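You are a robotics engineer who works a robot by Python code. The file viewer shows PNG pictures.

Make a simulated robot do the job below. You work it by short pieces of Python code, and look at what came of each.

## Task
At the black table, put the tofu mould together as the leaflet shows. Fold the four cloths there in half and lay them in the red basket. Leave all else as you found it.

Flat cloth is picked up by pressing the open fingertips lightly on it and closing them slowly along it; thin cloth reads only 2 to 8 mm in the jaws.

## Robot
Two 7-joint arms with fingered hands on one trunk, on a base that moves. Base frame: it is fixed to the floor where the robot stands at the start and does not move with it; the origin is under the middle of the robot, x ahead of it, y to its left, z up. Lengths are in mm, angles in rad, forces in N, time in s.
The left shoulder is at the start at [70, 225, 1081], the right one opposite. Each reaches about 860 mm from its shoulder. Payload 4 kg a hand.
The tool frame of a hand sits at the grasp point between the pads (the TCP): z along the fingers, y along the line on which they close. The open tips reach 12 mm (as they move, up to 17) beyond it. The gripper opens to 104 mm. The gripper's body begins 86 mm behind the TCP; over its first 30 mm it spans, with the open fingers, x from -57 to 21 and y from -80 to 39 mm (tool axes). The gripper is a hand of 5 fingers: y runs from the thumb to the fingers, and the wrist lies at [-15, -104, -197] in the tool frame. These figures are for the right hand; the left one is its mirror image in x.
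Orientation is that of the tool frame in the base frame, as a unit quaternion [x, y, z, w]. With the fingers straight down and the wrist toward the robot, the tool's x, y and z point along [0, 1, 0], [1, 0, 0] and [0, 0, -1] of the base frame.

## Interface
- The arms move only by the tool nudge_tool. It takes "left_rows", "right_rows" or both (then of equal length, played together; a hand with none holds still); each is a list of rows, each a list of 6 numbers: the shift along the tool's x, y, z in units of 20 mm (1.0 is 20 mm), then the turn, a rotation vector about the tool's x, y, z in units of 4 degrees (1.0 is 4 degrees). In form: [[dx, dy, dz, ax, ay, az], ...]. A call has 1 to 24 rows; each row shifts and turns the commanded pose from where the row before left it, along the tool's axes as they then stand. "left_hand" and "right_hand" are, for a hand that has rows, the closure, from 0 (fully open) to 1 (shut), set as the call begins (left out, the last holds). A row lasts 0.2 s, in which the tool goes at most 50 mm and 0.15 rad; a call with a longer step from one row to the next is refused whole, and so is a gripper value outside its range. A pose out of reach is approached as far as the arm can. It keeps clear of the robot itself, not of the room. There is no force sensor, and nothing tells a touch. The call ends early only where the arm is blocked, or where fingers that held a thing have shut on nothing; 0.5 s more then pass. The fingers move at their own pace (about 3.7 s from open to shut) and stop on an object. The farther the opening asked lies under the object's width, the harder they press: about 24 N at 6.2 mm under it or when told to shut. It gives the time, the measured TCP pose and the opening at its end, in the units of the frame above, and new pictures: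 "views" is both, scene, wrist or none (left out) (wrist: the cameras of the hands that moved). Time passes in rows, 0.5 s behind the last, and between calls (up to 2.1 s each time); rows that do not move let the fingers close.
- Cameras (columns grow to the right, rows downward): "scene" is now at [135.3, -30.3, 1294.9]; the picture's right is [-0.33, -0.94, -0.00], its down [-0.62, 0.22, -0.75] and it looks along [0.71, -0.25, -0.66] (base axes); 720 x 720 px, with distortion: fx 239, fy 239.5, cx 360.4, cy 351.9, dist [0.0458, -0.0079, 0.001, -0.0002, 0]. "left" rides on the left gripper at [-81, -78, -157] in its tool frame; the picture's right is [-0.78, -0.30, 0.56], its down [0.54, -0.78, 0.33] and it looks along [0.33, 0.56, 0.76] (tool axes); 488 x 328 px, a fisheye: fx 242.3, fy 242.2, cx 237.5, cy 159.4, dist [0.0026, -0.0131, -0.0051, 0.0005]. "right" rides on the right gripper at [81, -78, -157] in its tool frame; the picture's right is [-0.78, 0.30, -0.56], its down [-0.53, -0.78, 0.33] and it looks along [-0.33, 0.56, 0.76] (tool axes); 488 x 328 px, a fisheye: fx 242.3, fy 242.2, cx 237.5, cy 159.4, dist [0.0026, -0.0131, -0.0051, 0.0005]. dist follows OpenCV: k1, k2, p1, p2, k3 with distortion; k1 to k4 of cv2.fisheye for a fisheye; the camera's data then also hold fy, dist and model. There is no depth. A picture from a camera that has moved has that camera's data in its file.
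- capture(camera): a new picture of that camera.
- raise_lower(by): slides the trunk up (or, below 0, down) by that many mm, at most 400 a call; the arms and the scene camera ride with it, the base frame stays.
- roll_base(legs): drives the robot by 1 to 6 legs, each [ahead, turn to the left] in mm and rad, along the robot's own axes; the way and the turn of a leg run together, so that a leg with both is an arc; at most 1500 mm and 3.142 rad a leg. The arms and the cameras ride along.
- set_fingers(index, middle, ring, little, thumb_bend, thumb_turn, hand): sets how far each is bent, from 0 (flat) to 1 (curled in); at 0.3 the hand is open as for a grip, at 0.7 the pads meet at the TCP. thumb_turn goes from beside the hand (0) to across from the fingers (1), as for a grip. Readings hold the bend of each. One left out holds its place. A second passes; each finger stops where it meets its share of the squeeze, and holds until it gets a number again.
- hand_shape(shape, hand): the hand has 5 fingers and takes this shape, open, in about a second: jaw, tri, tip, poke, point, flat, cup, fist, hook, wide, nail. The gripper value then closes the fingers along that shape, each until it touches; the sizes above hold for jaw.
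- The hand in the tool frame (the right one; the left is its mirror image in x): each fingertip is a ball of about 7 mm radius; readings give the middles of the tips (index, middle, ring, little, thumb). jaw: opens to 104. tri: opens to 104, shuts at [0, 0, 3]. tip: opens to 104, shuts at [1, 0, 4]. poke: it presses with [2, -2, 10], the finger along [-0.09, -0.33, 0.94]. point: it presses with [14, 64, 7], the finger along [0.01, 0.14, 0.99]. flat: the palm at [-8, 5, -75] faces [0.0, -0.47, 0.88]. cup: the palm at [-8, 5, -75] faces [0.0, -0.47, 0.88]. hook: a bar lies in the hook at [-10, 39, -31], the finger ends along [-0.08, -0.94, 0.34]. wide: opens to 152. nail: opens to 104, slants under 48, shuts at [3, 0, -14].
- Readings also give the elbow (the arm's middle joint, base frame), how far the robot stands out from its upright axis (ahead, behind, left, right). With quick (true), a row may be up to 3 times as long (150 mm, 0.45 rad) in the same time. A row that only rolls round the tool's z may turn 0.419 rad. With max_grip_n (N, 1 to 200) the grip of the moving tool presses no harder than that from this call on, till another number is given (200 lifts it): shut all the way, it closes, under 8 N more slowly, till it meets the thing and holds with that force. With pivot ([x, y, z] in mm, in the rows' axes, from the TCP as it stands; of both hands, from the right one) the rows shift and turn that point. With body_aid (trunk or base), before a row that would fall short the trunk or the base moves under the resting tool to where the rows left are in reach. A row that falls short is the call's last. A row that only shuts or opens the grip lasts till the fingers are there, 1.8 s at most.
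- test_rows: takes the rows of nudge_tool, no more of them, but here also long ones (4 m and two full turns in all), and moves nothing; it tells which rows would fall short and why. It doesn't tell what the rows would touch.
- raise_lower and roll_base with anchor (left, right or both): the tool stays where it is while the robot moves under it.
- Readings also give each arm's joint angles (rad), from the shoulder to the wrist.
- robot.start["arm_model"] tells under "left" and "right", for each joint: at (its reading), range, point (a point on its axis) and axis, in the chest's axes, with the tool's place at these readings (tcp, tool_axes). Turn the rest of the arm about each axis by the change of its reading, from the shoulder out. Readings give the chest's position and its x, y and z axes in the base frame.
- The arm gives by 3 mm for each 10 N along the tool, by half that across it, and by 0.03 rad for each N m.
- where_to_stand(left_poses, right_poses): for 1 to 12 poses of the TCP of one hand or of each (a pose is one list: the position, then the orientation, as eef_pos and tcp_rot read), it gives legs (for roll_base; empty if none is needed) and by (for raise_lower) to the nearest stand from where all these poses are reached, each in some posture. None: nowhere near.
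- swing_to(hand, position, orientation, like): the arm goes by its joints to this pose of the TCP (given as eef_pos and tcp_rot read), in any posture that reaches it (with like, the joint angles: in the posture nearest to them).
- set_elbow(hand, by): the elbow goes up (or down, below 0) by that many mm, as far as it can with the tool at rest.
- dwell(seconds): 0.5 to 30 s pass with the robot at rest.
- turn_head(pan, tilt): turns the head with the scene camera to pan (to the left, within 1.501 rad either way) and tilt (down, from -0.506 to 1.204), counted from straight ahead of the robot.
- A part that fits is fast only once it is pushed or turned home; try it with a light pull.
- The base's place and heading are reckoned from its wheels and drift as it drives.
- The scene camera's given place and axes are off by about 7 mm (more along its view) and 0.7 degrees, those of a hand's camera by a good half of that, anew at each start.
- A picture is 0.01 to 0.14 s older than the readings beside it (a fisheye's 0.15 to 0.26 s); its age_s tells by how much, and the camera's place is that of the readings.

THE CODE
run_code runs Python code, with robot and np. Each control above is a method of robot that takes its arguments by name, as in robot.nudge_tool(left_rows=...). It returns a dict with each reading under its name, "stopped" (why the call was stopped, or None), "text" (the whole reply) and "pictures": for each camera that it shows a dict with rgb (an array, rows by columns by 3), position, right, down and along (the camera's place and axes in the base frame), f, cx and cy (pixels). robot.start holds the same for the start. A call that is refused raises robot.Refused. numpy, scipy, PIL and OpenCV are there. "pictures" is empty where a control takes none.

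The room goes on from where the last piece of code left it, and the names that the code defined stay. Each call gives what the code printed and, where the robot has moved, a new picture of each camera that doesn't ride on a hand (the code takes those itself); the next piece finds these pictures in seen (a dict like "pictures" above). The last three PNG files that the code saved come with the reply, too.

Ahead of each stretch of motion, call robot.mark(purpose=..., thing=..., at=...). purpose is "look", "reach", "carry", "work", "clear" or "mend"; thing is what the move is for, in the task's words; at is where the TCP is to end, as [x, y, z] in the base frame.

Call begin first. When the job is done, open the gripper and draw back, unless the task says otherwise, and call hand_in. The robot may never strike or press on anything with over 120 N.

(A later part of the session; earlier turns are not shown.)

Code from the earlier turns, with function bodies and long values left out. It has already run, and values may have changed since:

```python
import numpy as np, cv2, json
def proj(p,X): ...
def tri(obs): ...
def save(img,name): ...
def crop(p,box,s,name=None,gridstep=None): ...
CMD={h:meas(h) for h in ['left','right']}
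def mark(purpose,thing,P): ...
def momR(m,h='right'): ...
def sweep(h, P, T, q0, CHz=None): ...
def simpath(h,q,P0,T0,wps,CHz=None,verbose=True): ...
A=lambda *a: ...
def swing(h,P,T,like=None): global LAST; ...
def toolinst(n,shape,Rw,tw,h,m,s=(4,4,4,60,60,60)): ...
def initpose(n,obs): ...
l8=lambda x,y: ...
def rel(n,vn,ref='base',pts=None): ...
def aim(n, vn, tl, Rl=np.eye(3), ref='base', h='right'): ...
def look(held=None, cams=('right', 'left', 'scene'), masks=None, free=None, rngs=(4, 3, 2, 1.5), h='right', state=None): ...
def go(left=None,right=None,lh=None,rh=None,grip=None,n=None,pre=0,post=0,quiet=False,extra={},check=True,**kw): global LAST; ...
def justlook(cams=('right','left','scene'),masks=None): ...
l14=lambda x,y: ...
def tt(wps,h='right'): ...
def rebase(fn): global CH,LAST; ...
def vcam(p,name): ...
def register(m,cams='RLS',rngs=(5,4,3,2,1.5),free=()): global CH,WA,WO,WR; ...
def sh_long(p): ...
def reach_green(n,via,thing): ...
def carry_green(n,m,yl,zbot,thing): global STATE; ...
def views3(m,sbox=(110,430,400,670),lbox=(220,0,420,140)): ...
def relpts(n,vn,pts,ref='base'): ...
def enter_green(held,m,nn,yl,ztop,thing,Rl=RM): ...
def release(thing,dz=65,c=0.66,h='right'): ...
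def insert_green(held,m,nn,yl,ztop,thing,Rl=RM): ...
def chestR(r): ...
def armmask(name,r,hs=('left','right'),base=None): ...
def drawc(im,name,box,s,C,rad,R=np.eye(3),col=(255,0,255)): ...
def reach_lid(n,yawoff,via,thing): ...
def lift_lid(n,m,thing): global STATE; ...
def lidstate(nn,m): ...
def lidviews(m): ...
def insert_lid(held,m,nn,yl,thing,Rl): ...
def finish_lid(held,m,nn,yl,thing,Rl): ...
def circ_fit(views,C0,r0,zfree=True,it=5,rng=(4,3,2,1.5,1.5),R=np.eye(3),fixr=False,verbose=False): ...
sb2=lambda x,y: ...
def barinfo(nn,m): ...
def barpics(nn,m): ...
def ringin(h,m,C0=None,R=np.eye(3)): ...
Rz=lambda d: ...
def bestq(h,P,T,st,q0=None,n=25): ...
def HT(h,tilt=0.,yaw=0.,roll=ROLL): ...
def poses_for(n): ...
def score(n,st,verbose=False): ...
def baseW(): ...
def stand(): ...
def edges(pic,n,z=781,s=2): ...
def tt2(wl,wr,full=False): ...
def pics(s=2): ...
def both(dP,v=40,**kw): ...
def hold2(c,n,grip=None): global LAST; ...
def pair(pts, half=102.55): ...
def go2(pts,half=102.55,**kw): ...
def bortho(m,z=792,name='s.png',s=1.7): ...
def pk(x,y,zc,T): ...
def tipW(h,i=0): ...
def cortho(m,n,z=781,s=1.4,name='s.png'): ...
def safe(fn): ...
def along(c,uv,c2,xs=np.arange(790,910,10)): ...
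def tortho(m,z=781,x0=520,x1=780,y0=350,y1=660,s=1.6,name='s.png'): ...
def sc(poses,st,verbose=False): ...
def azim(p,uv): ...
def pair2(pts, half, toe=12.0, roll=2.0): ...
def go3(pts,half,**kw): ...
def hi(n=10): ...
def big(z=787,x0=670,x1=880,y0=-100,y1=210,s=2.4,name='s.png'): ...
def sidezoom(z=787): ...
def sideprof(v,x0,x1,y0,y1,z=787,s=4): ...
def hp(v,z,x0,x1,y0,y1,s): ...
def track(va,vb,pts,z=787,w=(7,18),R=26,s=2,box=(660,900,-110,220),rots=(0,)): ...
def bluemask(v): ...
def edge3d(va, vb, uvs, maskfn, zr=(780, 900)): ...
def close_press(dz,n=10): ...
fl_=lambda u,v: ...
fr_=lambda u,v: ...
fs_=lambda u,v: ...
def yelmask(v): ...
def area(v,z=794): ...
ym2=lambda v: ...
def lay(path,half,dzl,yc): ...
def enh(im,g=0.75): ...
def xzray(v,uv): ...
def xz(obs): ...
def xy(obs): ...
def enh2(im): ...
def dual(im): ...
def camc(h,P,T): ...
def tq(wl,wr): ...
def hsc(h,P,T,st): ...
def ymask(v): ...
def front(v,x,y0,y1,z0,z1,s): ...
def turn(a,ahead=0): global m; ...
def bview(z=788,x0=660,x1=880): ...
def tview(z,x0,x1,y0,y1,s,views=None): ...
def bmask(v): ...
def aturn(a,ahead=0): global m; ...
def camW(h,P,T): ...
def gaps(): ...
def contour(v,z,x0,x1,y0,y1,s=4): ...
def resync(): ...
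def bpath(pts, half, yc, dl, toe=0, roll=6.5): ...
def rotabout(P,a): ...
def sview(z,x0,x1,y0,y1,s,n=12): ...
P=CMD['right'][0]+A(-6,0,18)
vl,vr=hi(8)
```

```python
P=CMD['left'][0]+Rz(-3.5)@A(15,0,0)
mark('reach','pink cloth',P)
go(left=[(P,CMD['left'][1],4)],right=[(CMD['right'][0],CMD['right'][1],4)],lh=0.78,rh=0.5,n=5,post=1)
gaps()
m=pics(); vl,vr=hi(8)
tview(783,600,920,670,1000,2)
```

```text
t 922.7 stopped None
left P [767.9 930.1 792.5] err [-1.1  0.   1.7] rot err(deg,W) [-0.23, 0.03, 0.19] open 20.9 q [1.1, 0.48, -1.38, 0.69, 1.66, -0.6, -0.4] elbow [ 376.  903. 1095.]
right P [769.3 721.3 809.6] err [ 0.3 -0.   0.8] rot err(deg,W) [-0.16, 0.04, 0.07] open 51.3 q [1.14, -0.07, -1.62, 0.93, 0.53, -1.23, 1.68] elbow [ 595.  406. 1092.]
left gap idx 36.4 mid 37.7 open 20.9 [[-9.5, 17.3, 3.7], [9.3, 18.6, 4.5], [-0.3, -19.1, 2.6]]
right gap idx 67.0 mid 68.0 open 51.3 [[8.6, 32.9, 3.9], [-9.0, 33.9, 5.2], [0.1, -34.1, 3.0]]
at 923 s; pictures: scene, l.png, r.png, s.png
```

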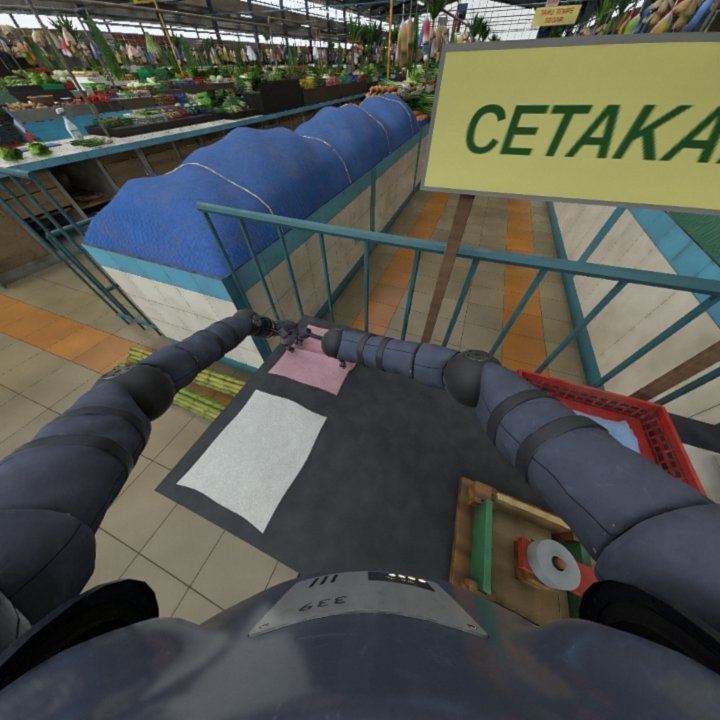

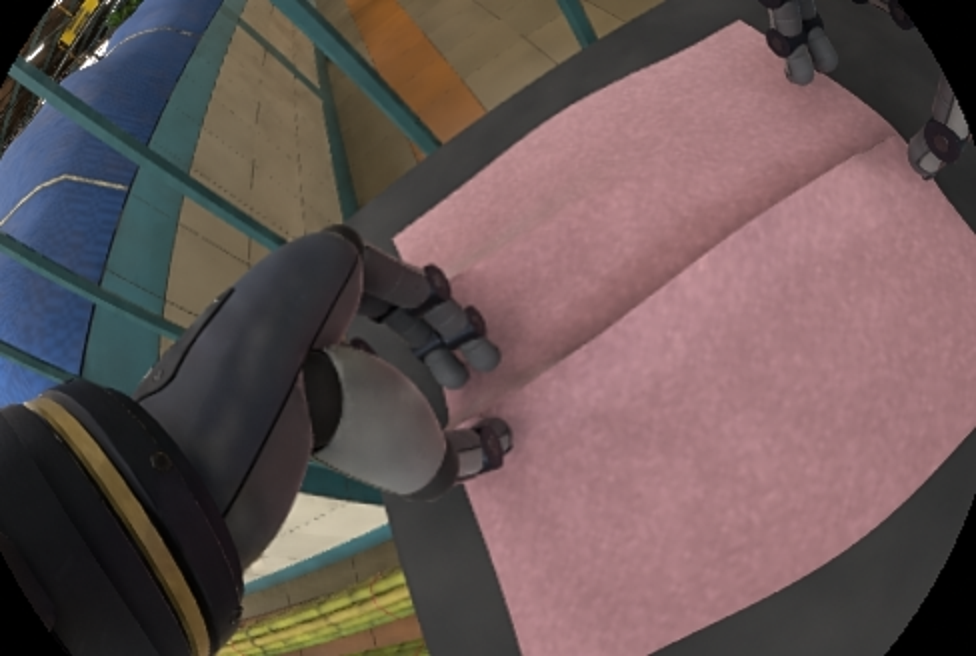

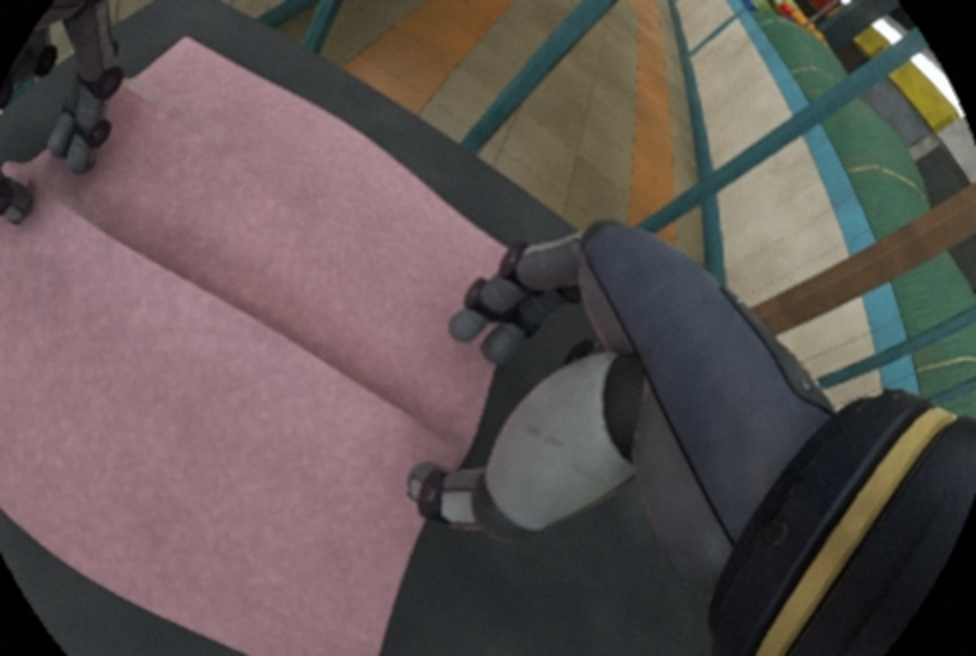

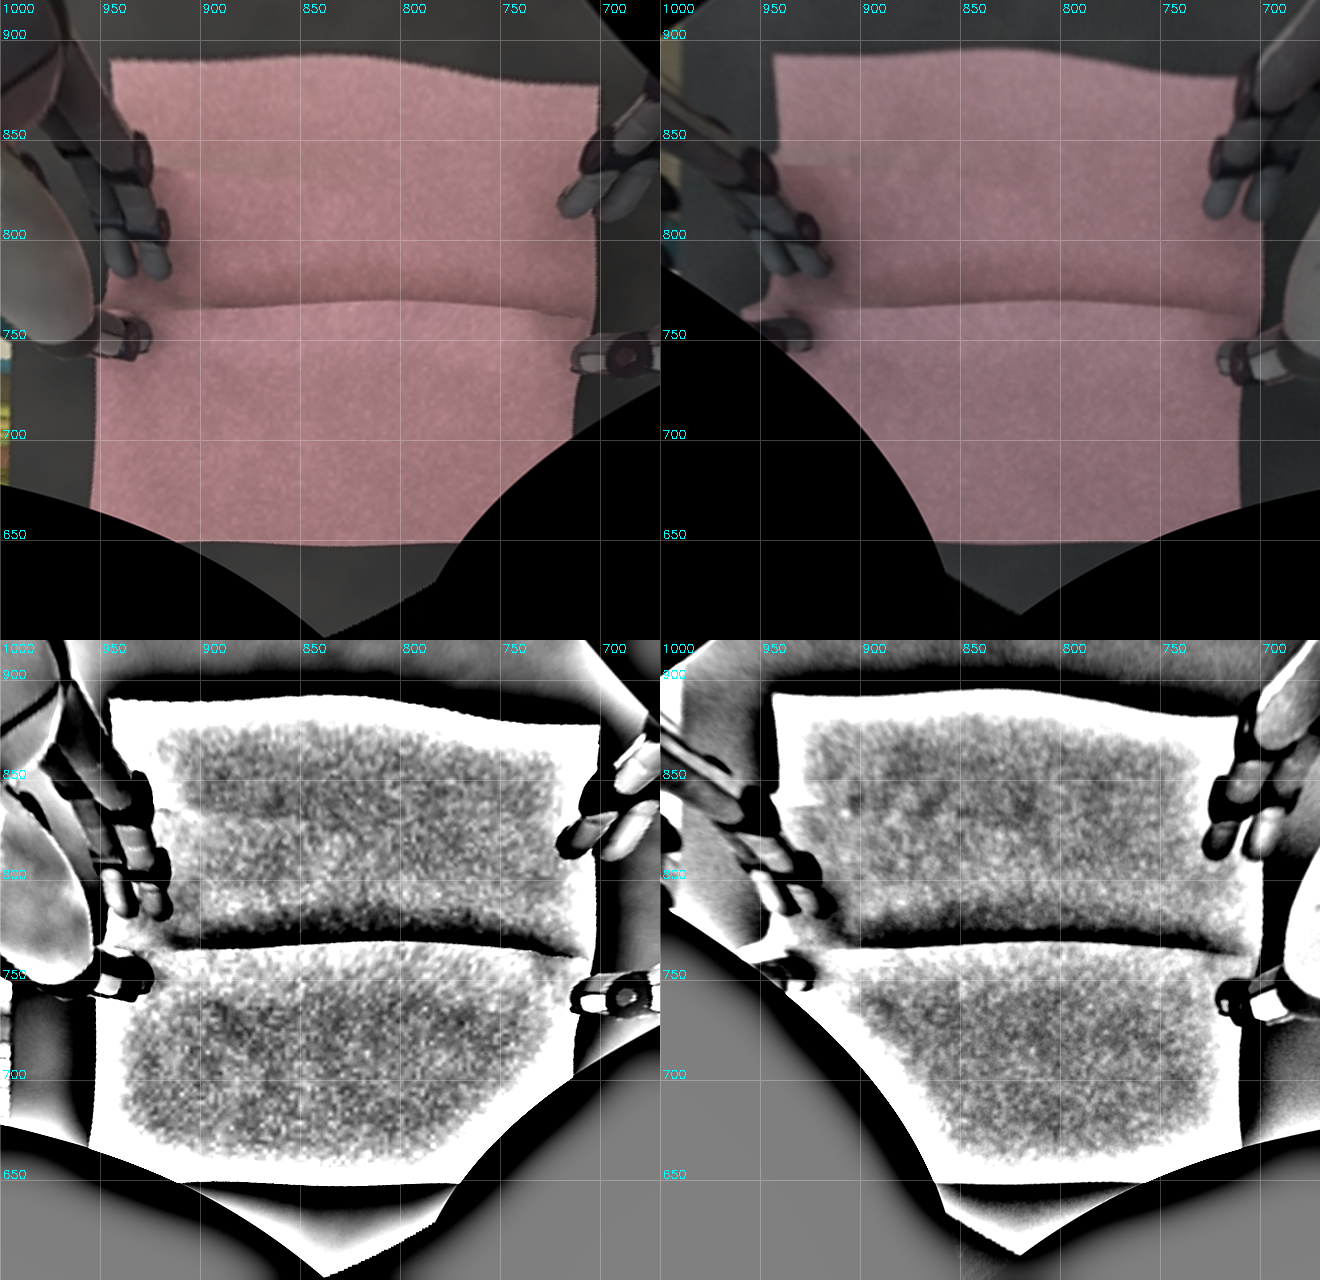

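```python
a=np.asarray(crop(vr,(0,20,110,130),7)); b=np.asarray(crop(vl,(190,140,300,250),7))
save(np.hstack([a,b]),'s.png')
a=np.asarray(crop(vl,(378,0,488,110),7)); b=np.asarray(crop(vr,(170,150,280,260),7))
save(np.hstack([a,b]),'t.png')
```

```text
at 923 s; pictures: s.png, t.png
```

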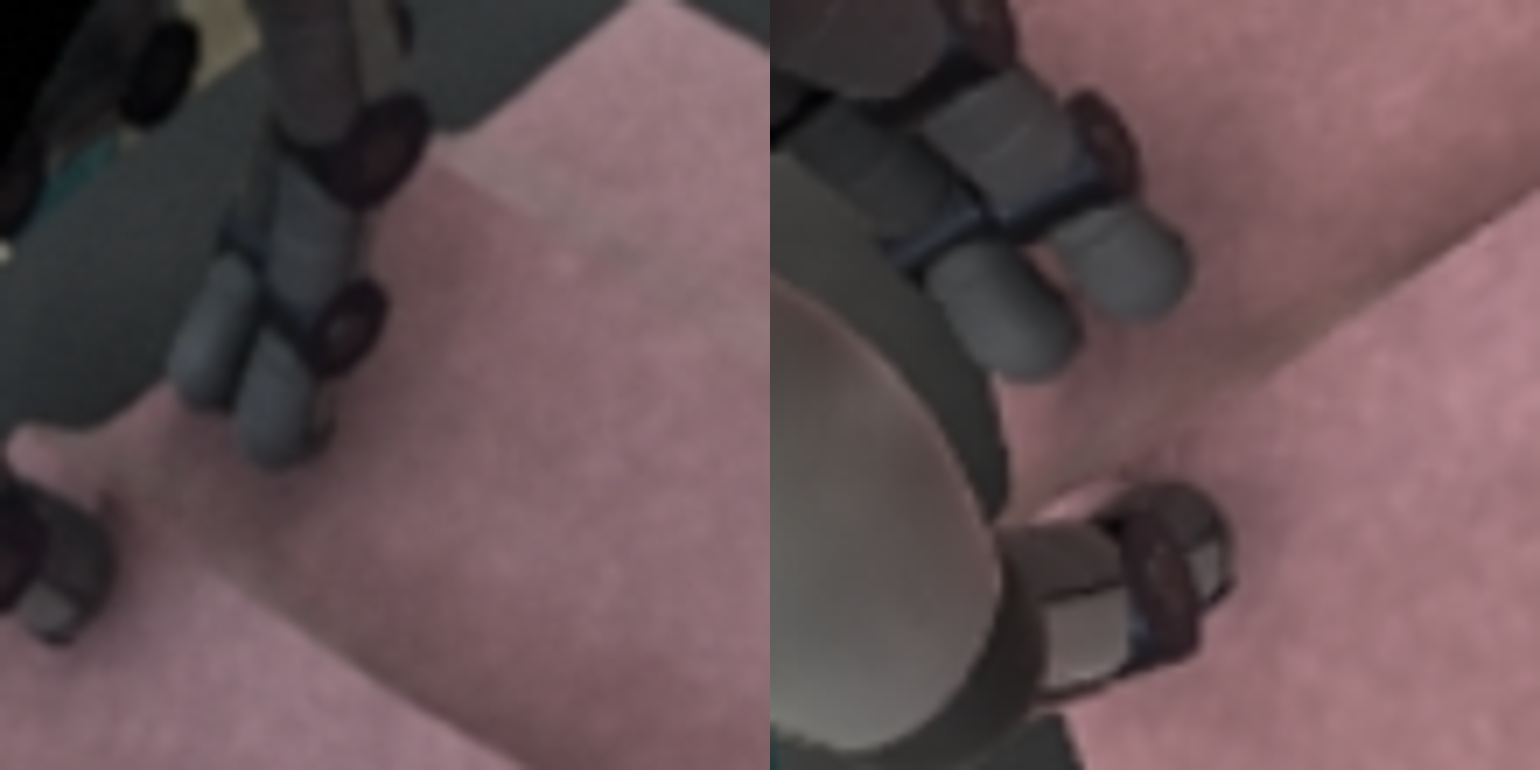

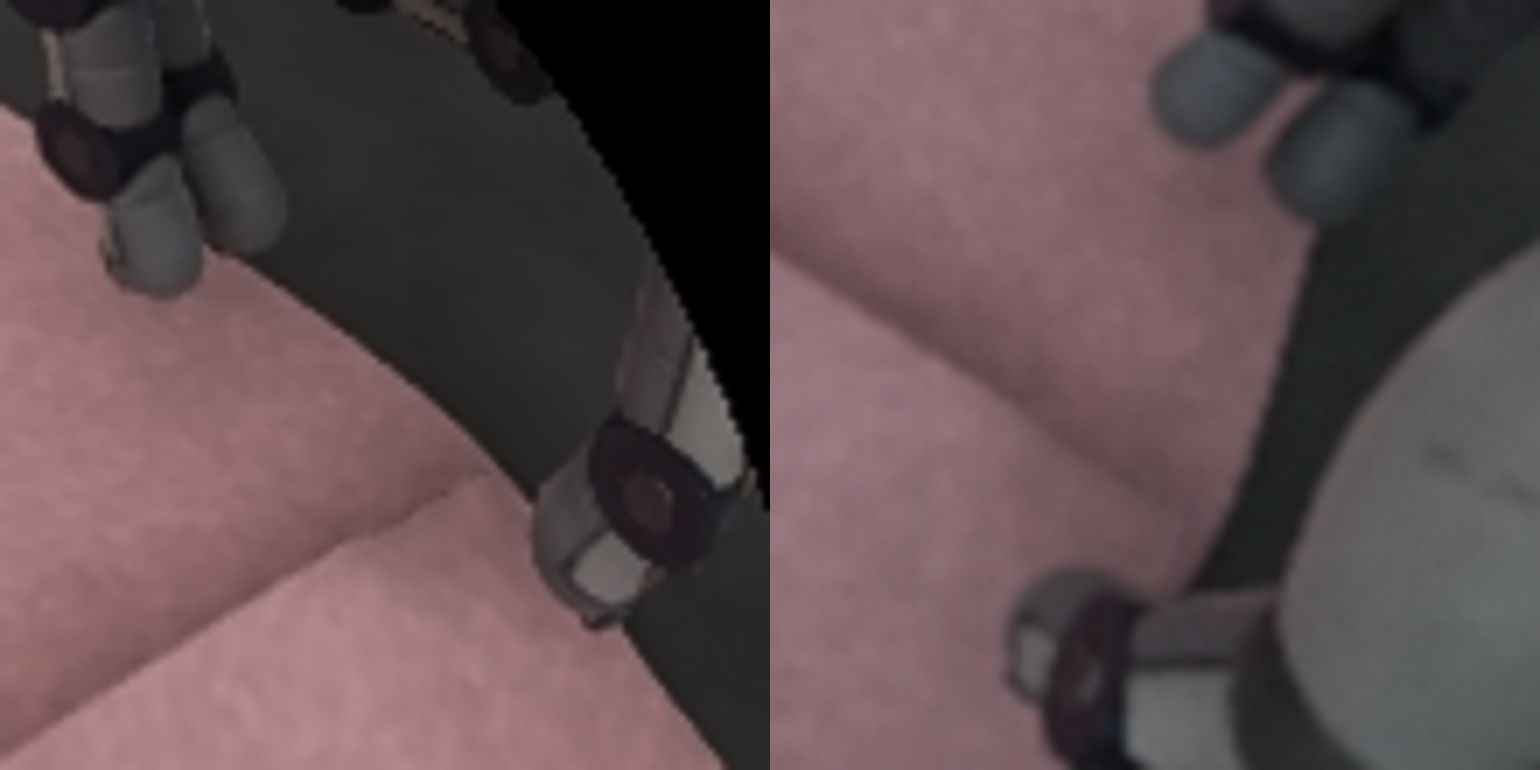

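```python
P=CMD['left'][0]+Rz(-3.5)@A(3,0,0)
mark('work','pink cloth',P)
go(left=[(P,CMD['left'][1],4)],lh=1.0,n=4,post=4)
gaps()
m=pics(); vl,vr=hi(8)
a=np.asarray(crop(vr,(0,20,110,130),7)); b=np.asarray(crop(vl,(190,140,300,250),7))
save(np.hstack([a,b]),'t.png')
```

```text
t 925.5 stopped None
left P [771.1 930.1 792.4] err [-0.8  0.2  1.6] rot err(deg,W) [-0.23, 0.03, 0.19] open 0.0 q [1.1, 0.46, -1.37, 0.66, 1.67, -0.61, -0.42] elbow [ 381.  898. 1095.]
left gap idx 7.0 mid 10.8 open 0.0 [[-8.4, -0.9, 2.3], [8.1, 2.9, 5.3], [-1.2, -7.9, 3.4]]
right gap idx 67.0 mid 68.0 open 51.3 [[8.6, 32.9, 3.9], [-9.0, 33.9, 5.2], [0.1, -34.1, 3.0]]
at 926 s; pictures: scene, l.png, r.png, t.png
```

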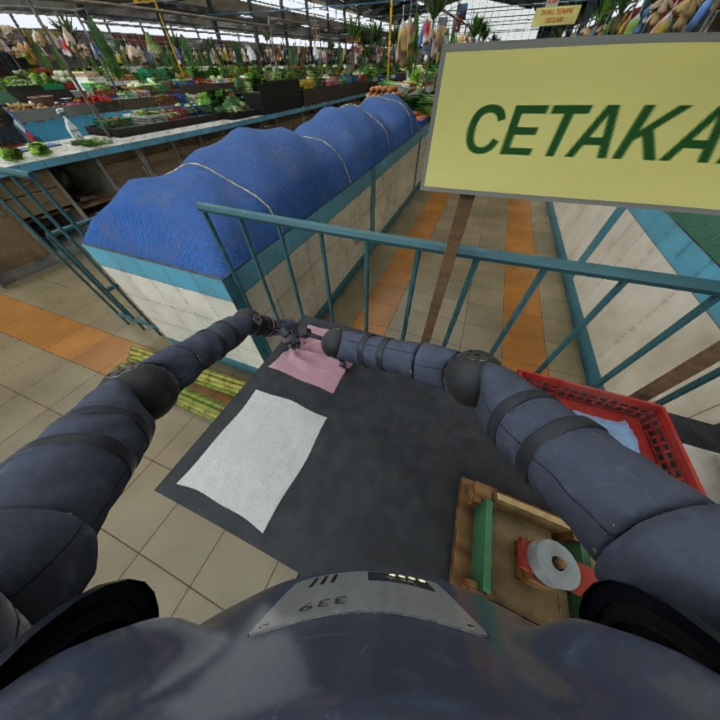

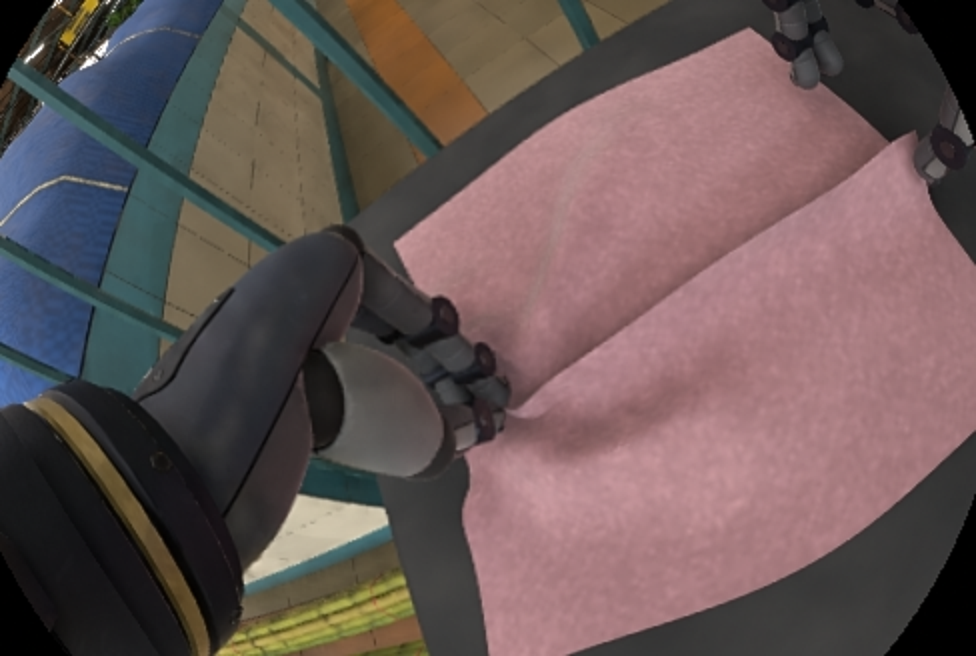

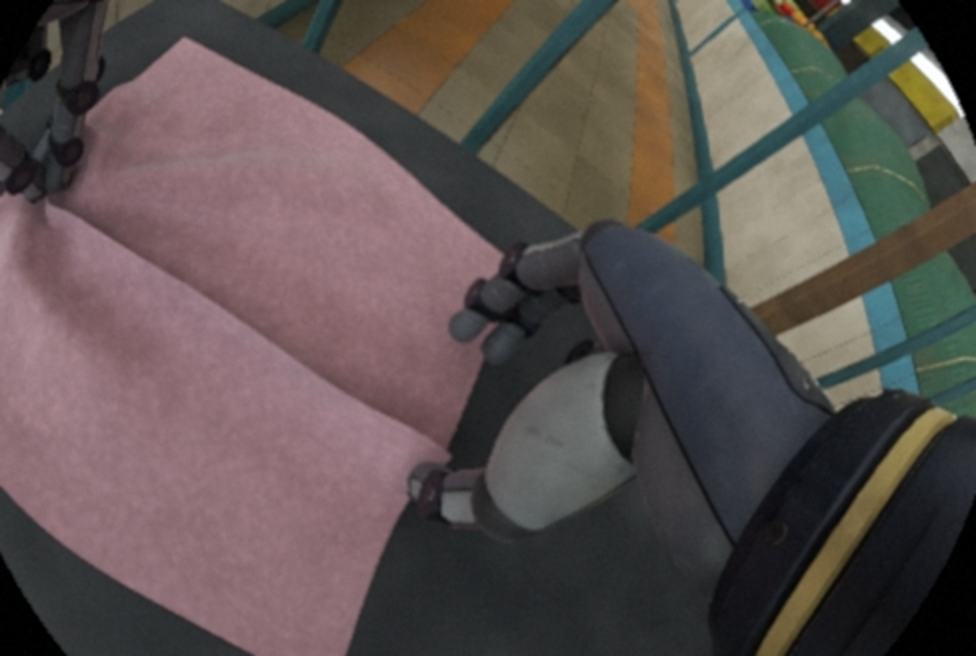

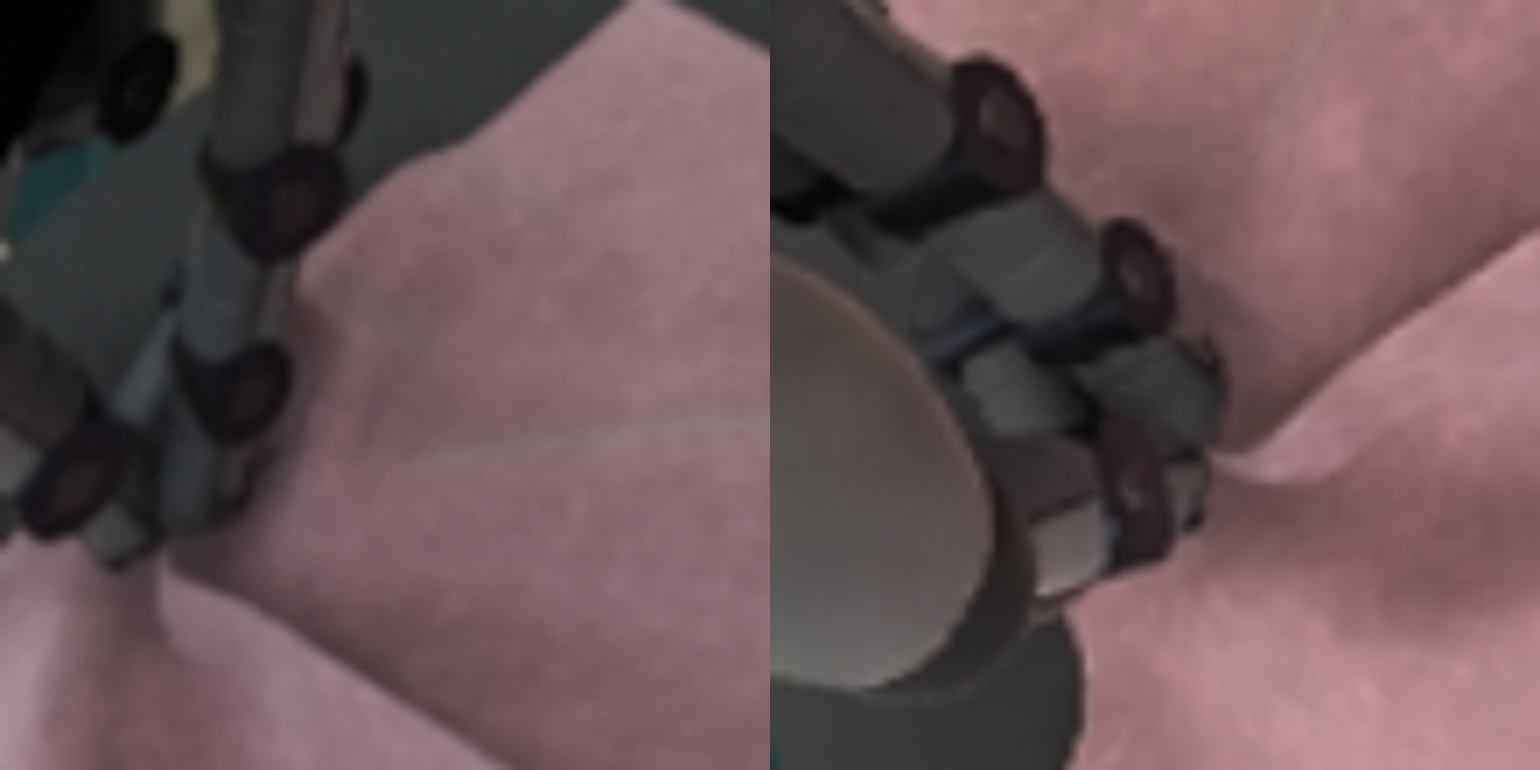

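```python
vs,img=sview(783,600,920,670,1000,2)
tview(783,600,920,670,1000,2)
save(img,'t.png')
a=np.asarray(crop(vl,(398,20,488,110),8)); b=np.asarray(crop(vr,(170,180,260,270),8))
save(np.hstack([a,b]),'u.png')
```

```text
at 926 s; pictures: s.png, t.png, u.png
```

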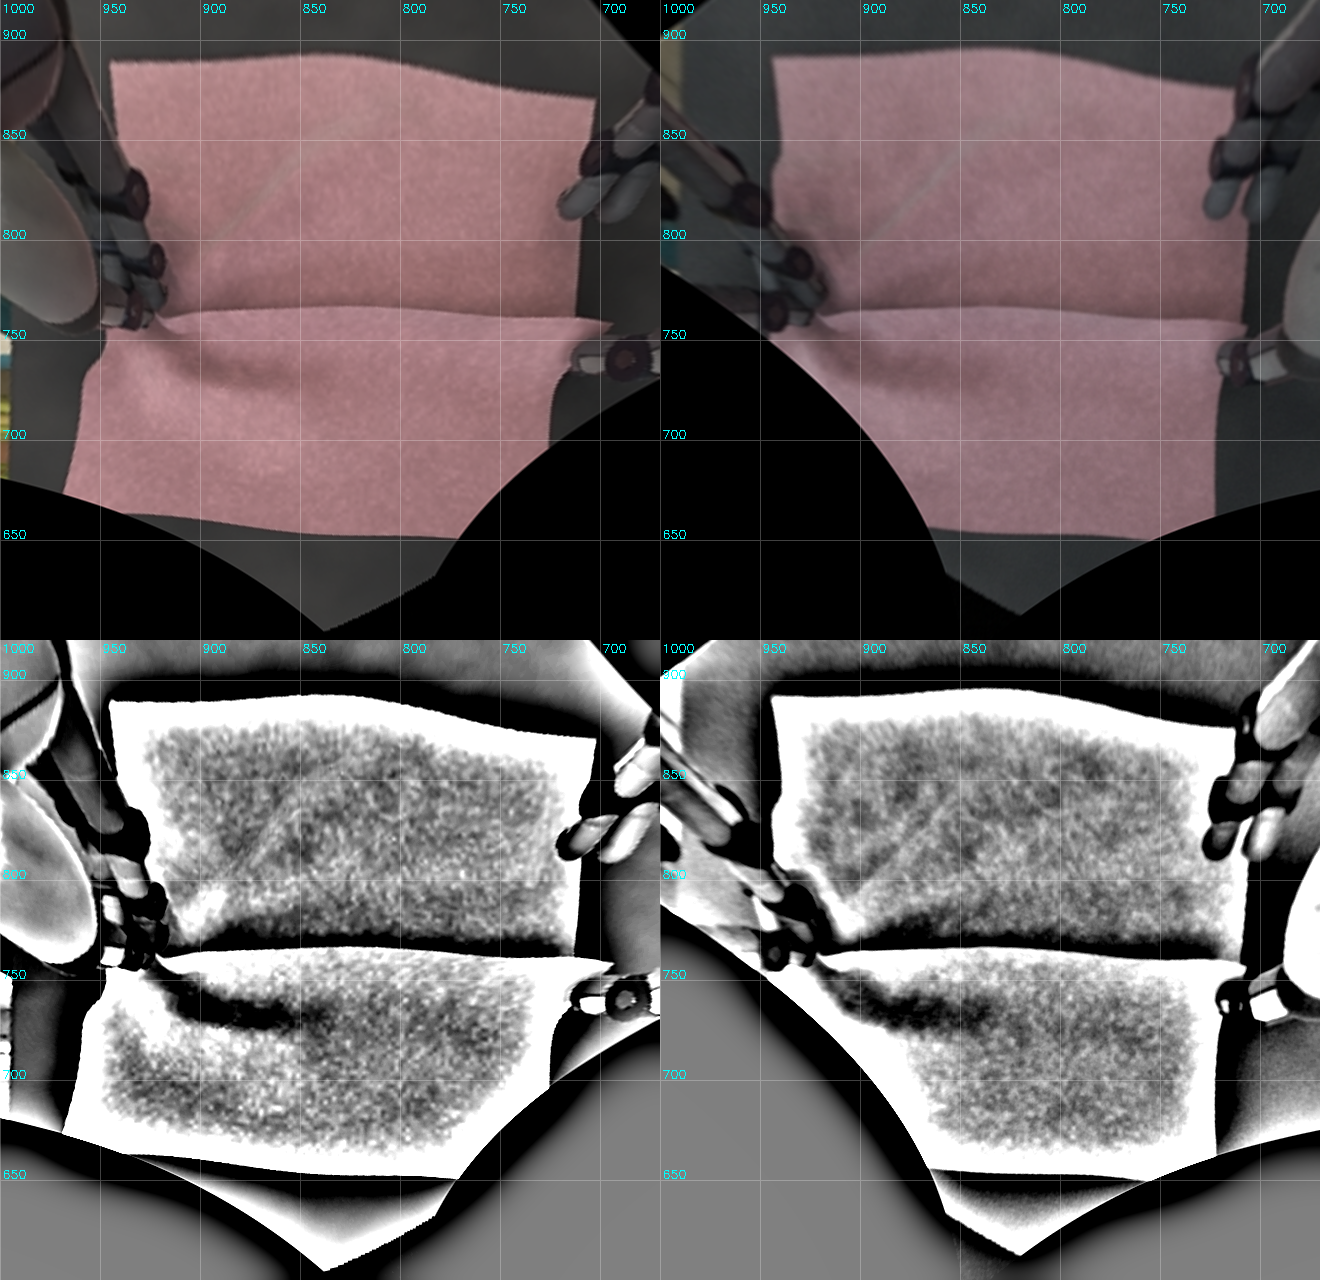

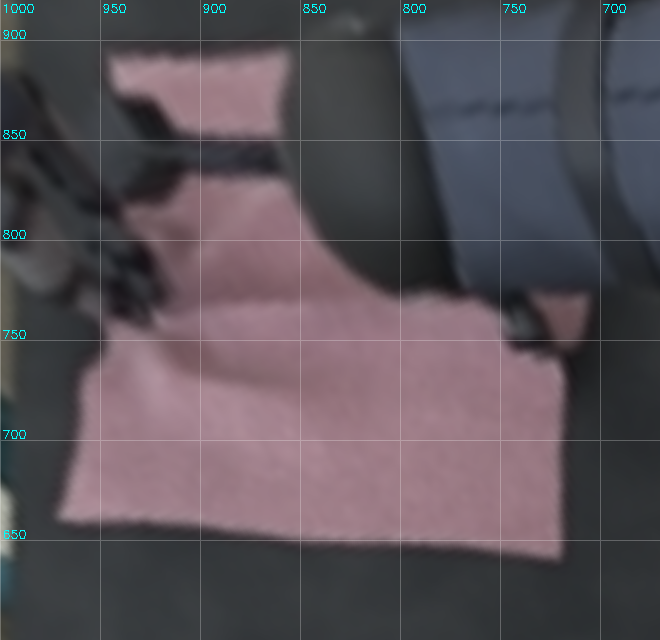

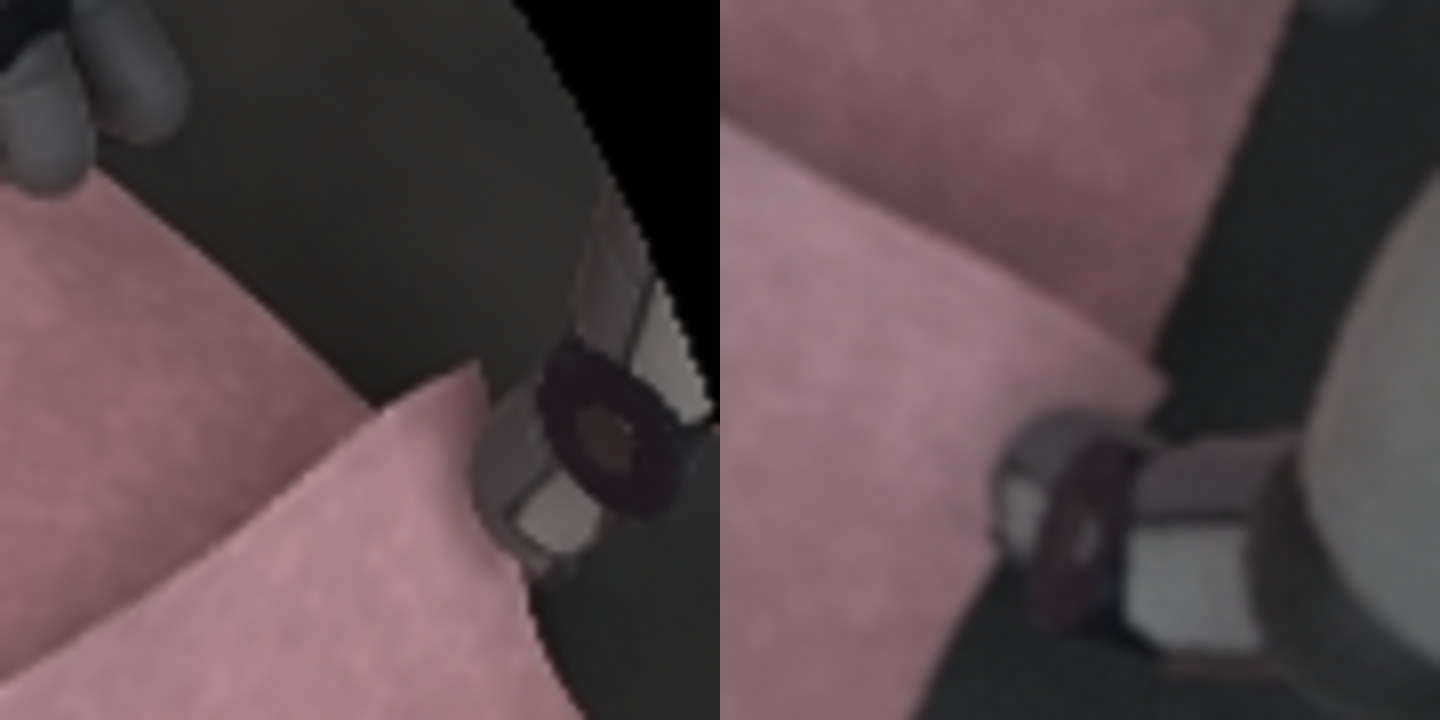

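```python
print(tri([(vl,np.array([457.75,65.25])),(vr,np.array([226,228.1]))]))
print('tips R',[tipW('right',i).round(1) for i in (0,1,4)])
print('tips L',[tipW('left',i).round(1) for i in (0,1,4)])
print(camW('left',*CMD['left']),camW('right',*CMD['right']))
def edgepts(v,z,ys,x0,x1):
    out=[]
    for y in ys:
        xs=np.arange(x0,x1,0.5*np.sign(x1-x0)); uv=proj(v,np.c_[xs,np.full(len(xs),y),np.full(len(xs),z)]).astype(np.float32)
        c=cv2.remap(v['rgb'],uv[None,:,0],uv[None,:,1],cv2.INTER_LINEAR)[0].astype(float).mean(1)
        th=(c[:6].mean()+c[-6:].mean())/2; i=np.argmax(c<th); out.append(round(float(xs[i]),1))
    return out
ys=[935,900,850,800,760,735]
print('far L',edgepts(vl,783,ys,860,905)); print('far R',edgepts(vr,783,ys,860,905))
print('near S',edgepts(vs,783,[960]+ys,690,620))
print('near L',edgepts(vl,783,ys[:4],680,640)); 
```

```text
(array([748.1, 716.2, 805.7]), [array([-0.5, -0.5]), array([-0.2,  0.8])])
tips R [array([802.4, 729.3, 807. ]), array([803. , 711.8, 804.6]), array([735.2, 722.5, 805.9])]
tips L [array([769.8, 921.6, 790.7]), array([774.6, 937.6, 786.6]), array([763.2, 929.1, 788.9])]
[686.2 865.2 951.3] [689.2 793.3 969.3]
far L [889.5, 890.0, 893.0, 888.5, 879.0, 874.5]
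far R [892.0, 892.5, 896.0, 892.5, 883.0, 878.0]
near S [658.5, 659.0, 657.0, 650.5, 648.5, 646.0, 642.5]
near L [663.0, 660.0, 653.5, 652.0]
at 926 s; pictures: none, as the robot has not moved
```

```python
TR=HT('right',-1.0,0,4.5); PR=A(758,735,791.2)
TL=HT('left',-1.3,-3.5,6.5); PL=CMD['left'][0]+A(0,1,0.6)
print(np.linalg.norm(camW('left',PL,TL)-camW('right',PR,TR)))
mark('reach','pink cloth',PR)
go(left=[(PL,TL,4)],right=[(A(762,729,809),TR,6),(A(759,734,801),TR,5),(PR,TR,4)],rh=0.66,post=1)
gaps()
print('tips R',[tipW('right',i).round(1) for i in (0,1,4)])
m=pics(); vl,vr=hi(8)
a=np.asarray(crop(vl,(378,10,488,120),7)); b=np.asarray(crop(vr,(170,150,280,260),7))
save(np.hstack([a,b]),'t.png')
```

```text
70.52767842689788
t 927.8 stopped None
left P [771.7 930.8 793.1] err [-0.3 -0.1  1.7] rot err(deg,W) [-0.03, -0.05, -0.01] open 0.0 q [1.09, 0.44, -1.32, 0.59, 1.73, -0.65, -0.52] elbow [ 386.  893. 1093.]
right P [758.4 735.  792.7] err [ 0.4 -0.   1.5] rot err(deg,W) [-0.08, -0.15, -0.12] open 36.2 q [1.1, -0.11, -1.63, 0.86, 0.5, -1.18, 1.68] elbow [ 583.  418. 1083.]
left gap idx 7.0 mid 10.8 open 0.0 [[-8.4, -0.9, 2.3], [8.1, 2.9, 5.3], [-1.2, -7.9, 3.4]]
right gap idx 50.3 mid 49.0 open 36.2 [[8.5, 25.7, 4.3], [-8.9, 24.4, 4.4], [0.4, -24.6, 3.0]]
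tips R [array([784.2, 743.7, 789.6]), array([782.9, 726.4, 788.1]), array([733.9, 735.6, 789.2])]
at 928 s; pictures: scene, l.png, r.png, t.png
```

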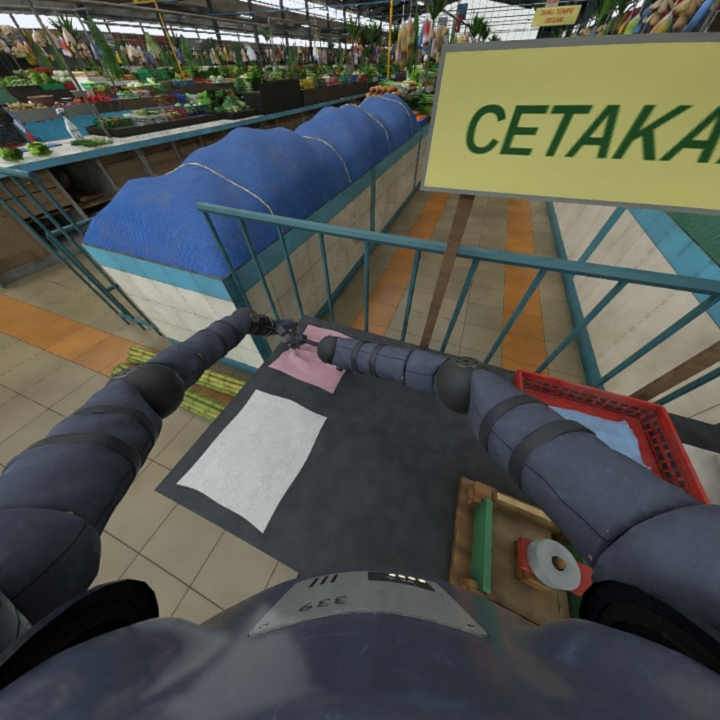

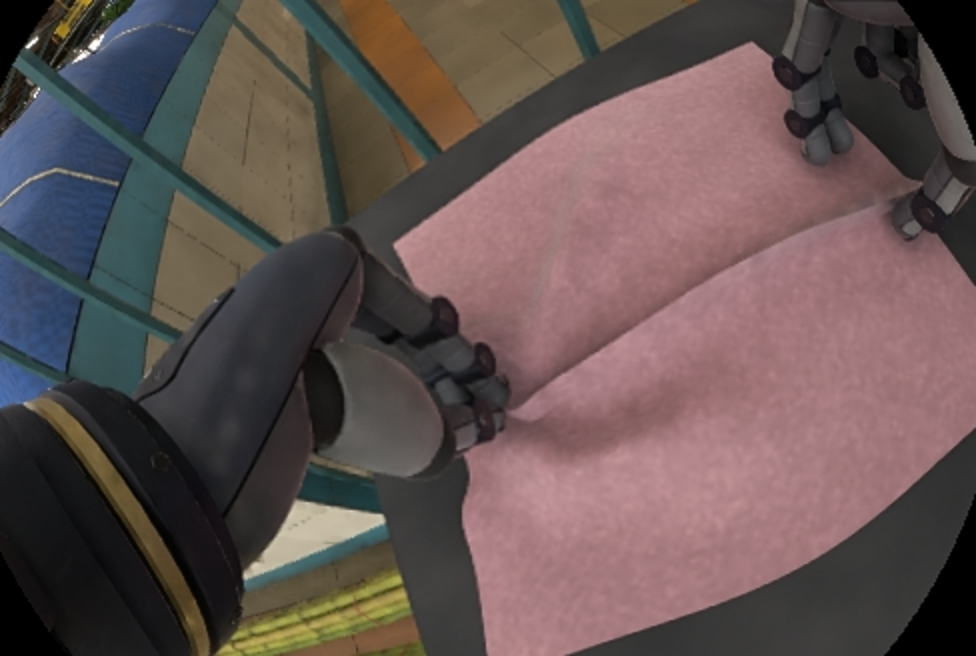

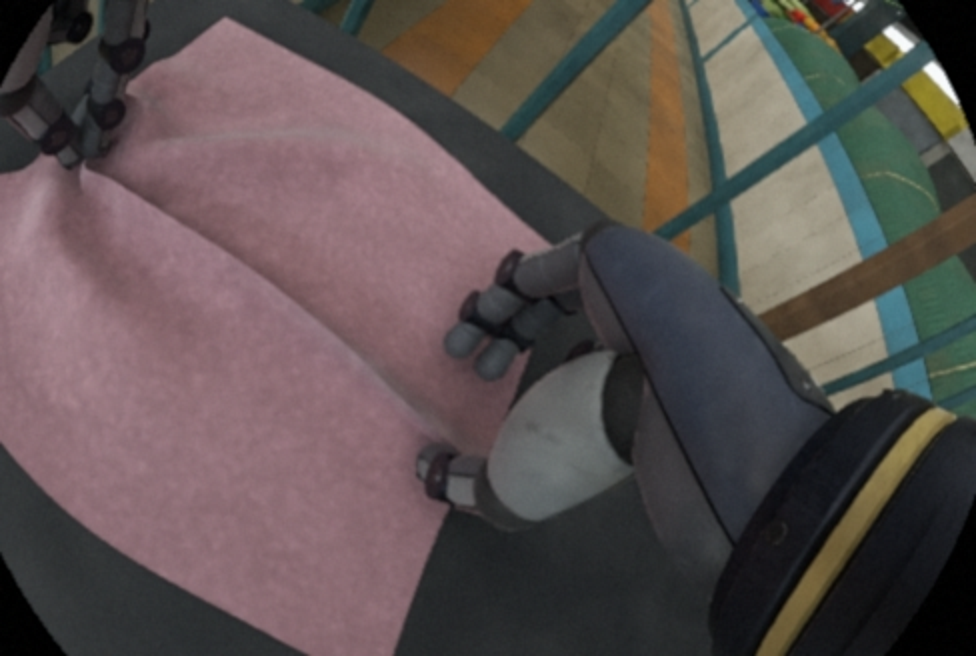

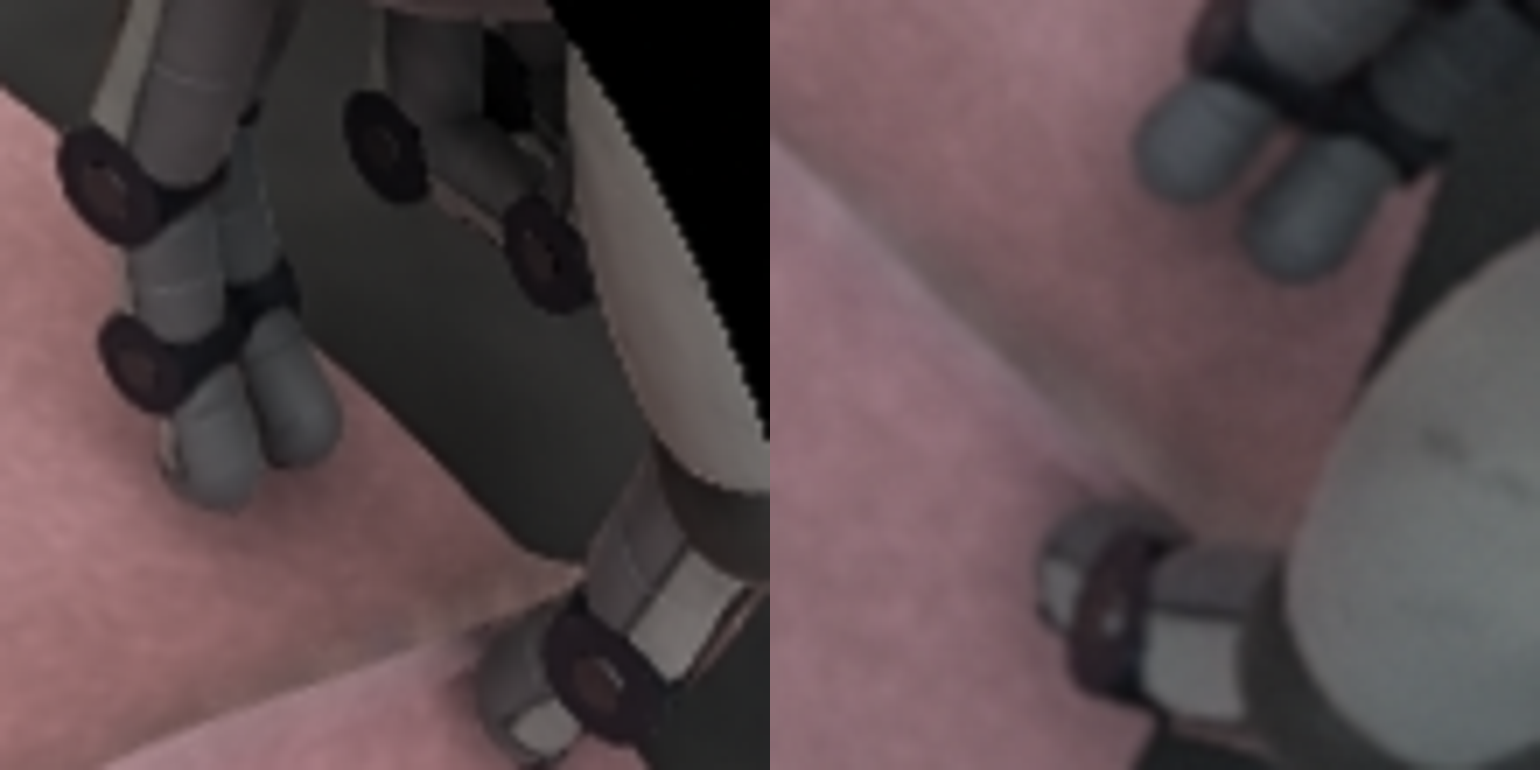

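```python
print('far L',edgepts(vl,783,[735,760],860,905))
PR2=PR+A(18,0,0)
mark('work','pink cloth',PR2)
go(right=[(PR2,TR,4)],rh=1.0,n=6,post=4,ease=False)
gaps()
print('tips R',[tipW('right',i).round(1) for i in (0,1,4)])
m=pics(); vl,vr=hi(8)
a=np.asarray(crop(vl,(368,10,478,120),7)); b=np.asarray(crop(vr,(170,150,280,260),7))
save(np.hstack([a,b]),'t.png')
```

```text
far L [873.5, 878.0]
t 930.2 stopped None
right P [776.  735.1 792.8] err [0.  0.1 1.6] rot err(deg,W) [-0.08, -0.15, -0.19] open 0.0 q [1.11, -0.14, -1.61, 0.77, 0.52, -1.13, 1.63] elbow [ 579.  425. 1085.]
left gap idx 7.0 mid 10.8 open 0.0 [[-8.4, -0.9, 2.3], [8.1, 2.9, 5.3], [-1.2, -7.9, 3.4]]
right gap idx 12.2 mid 10.1 open 0.0 [[7.1, 1.2, 2.9], [-9.1, -0.9, 3.8], [0.4, -11.0, 2.2]]
tips R [array([777.3, 742.4, 790.5]), array([775.2, 726.3, 788.3]), array([765.1, 735.7, 790.4])]
at 931 s; pictures: scene, l.png, r.png, t.png
```

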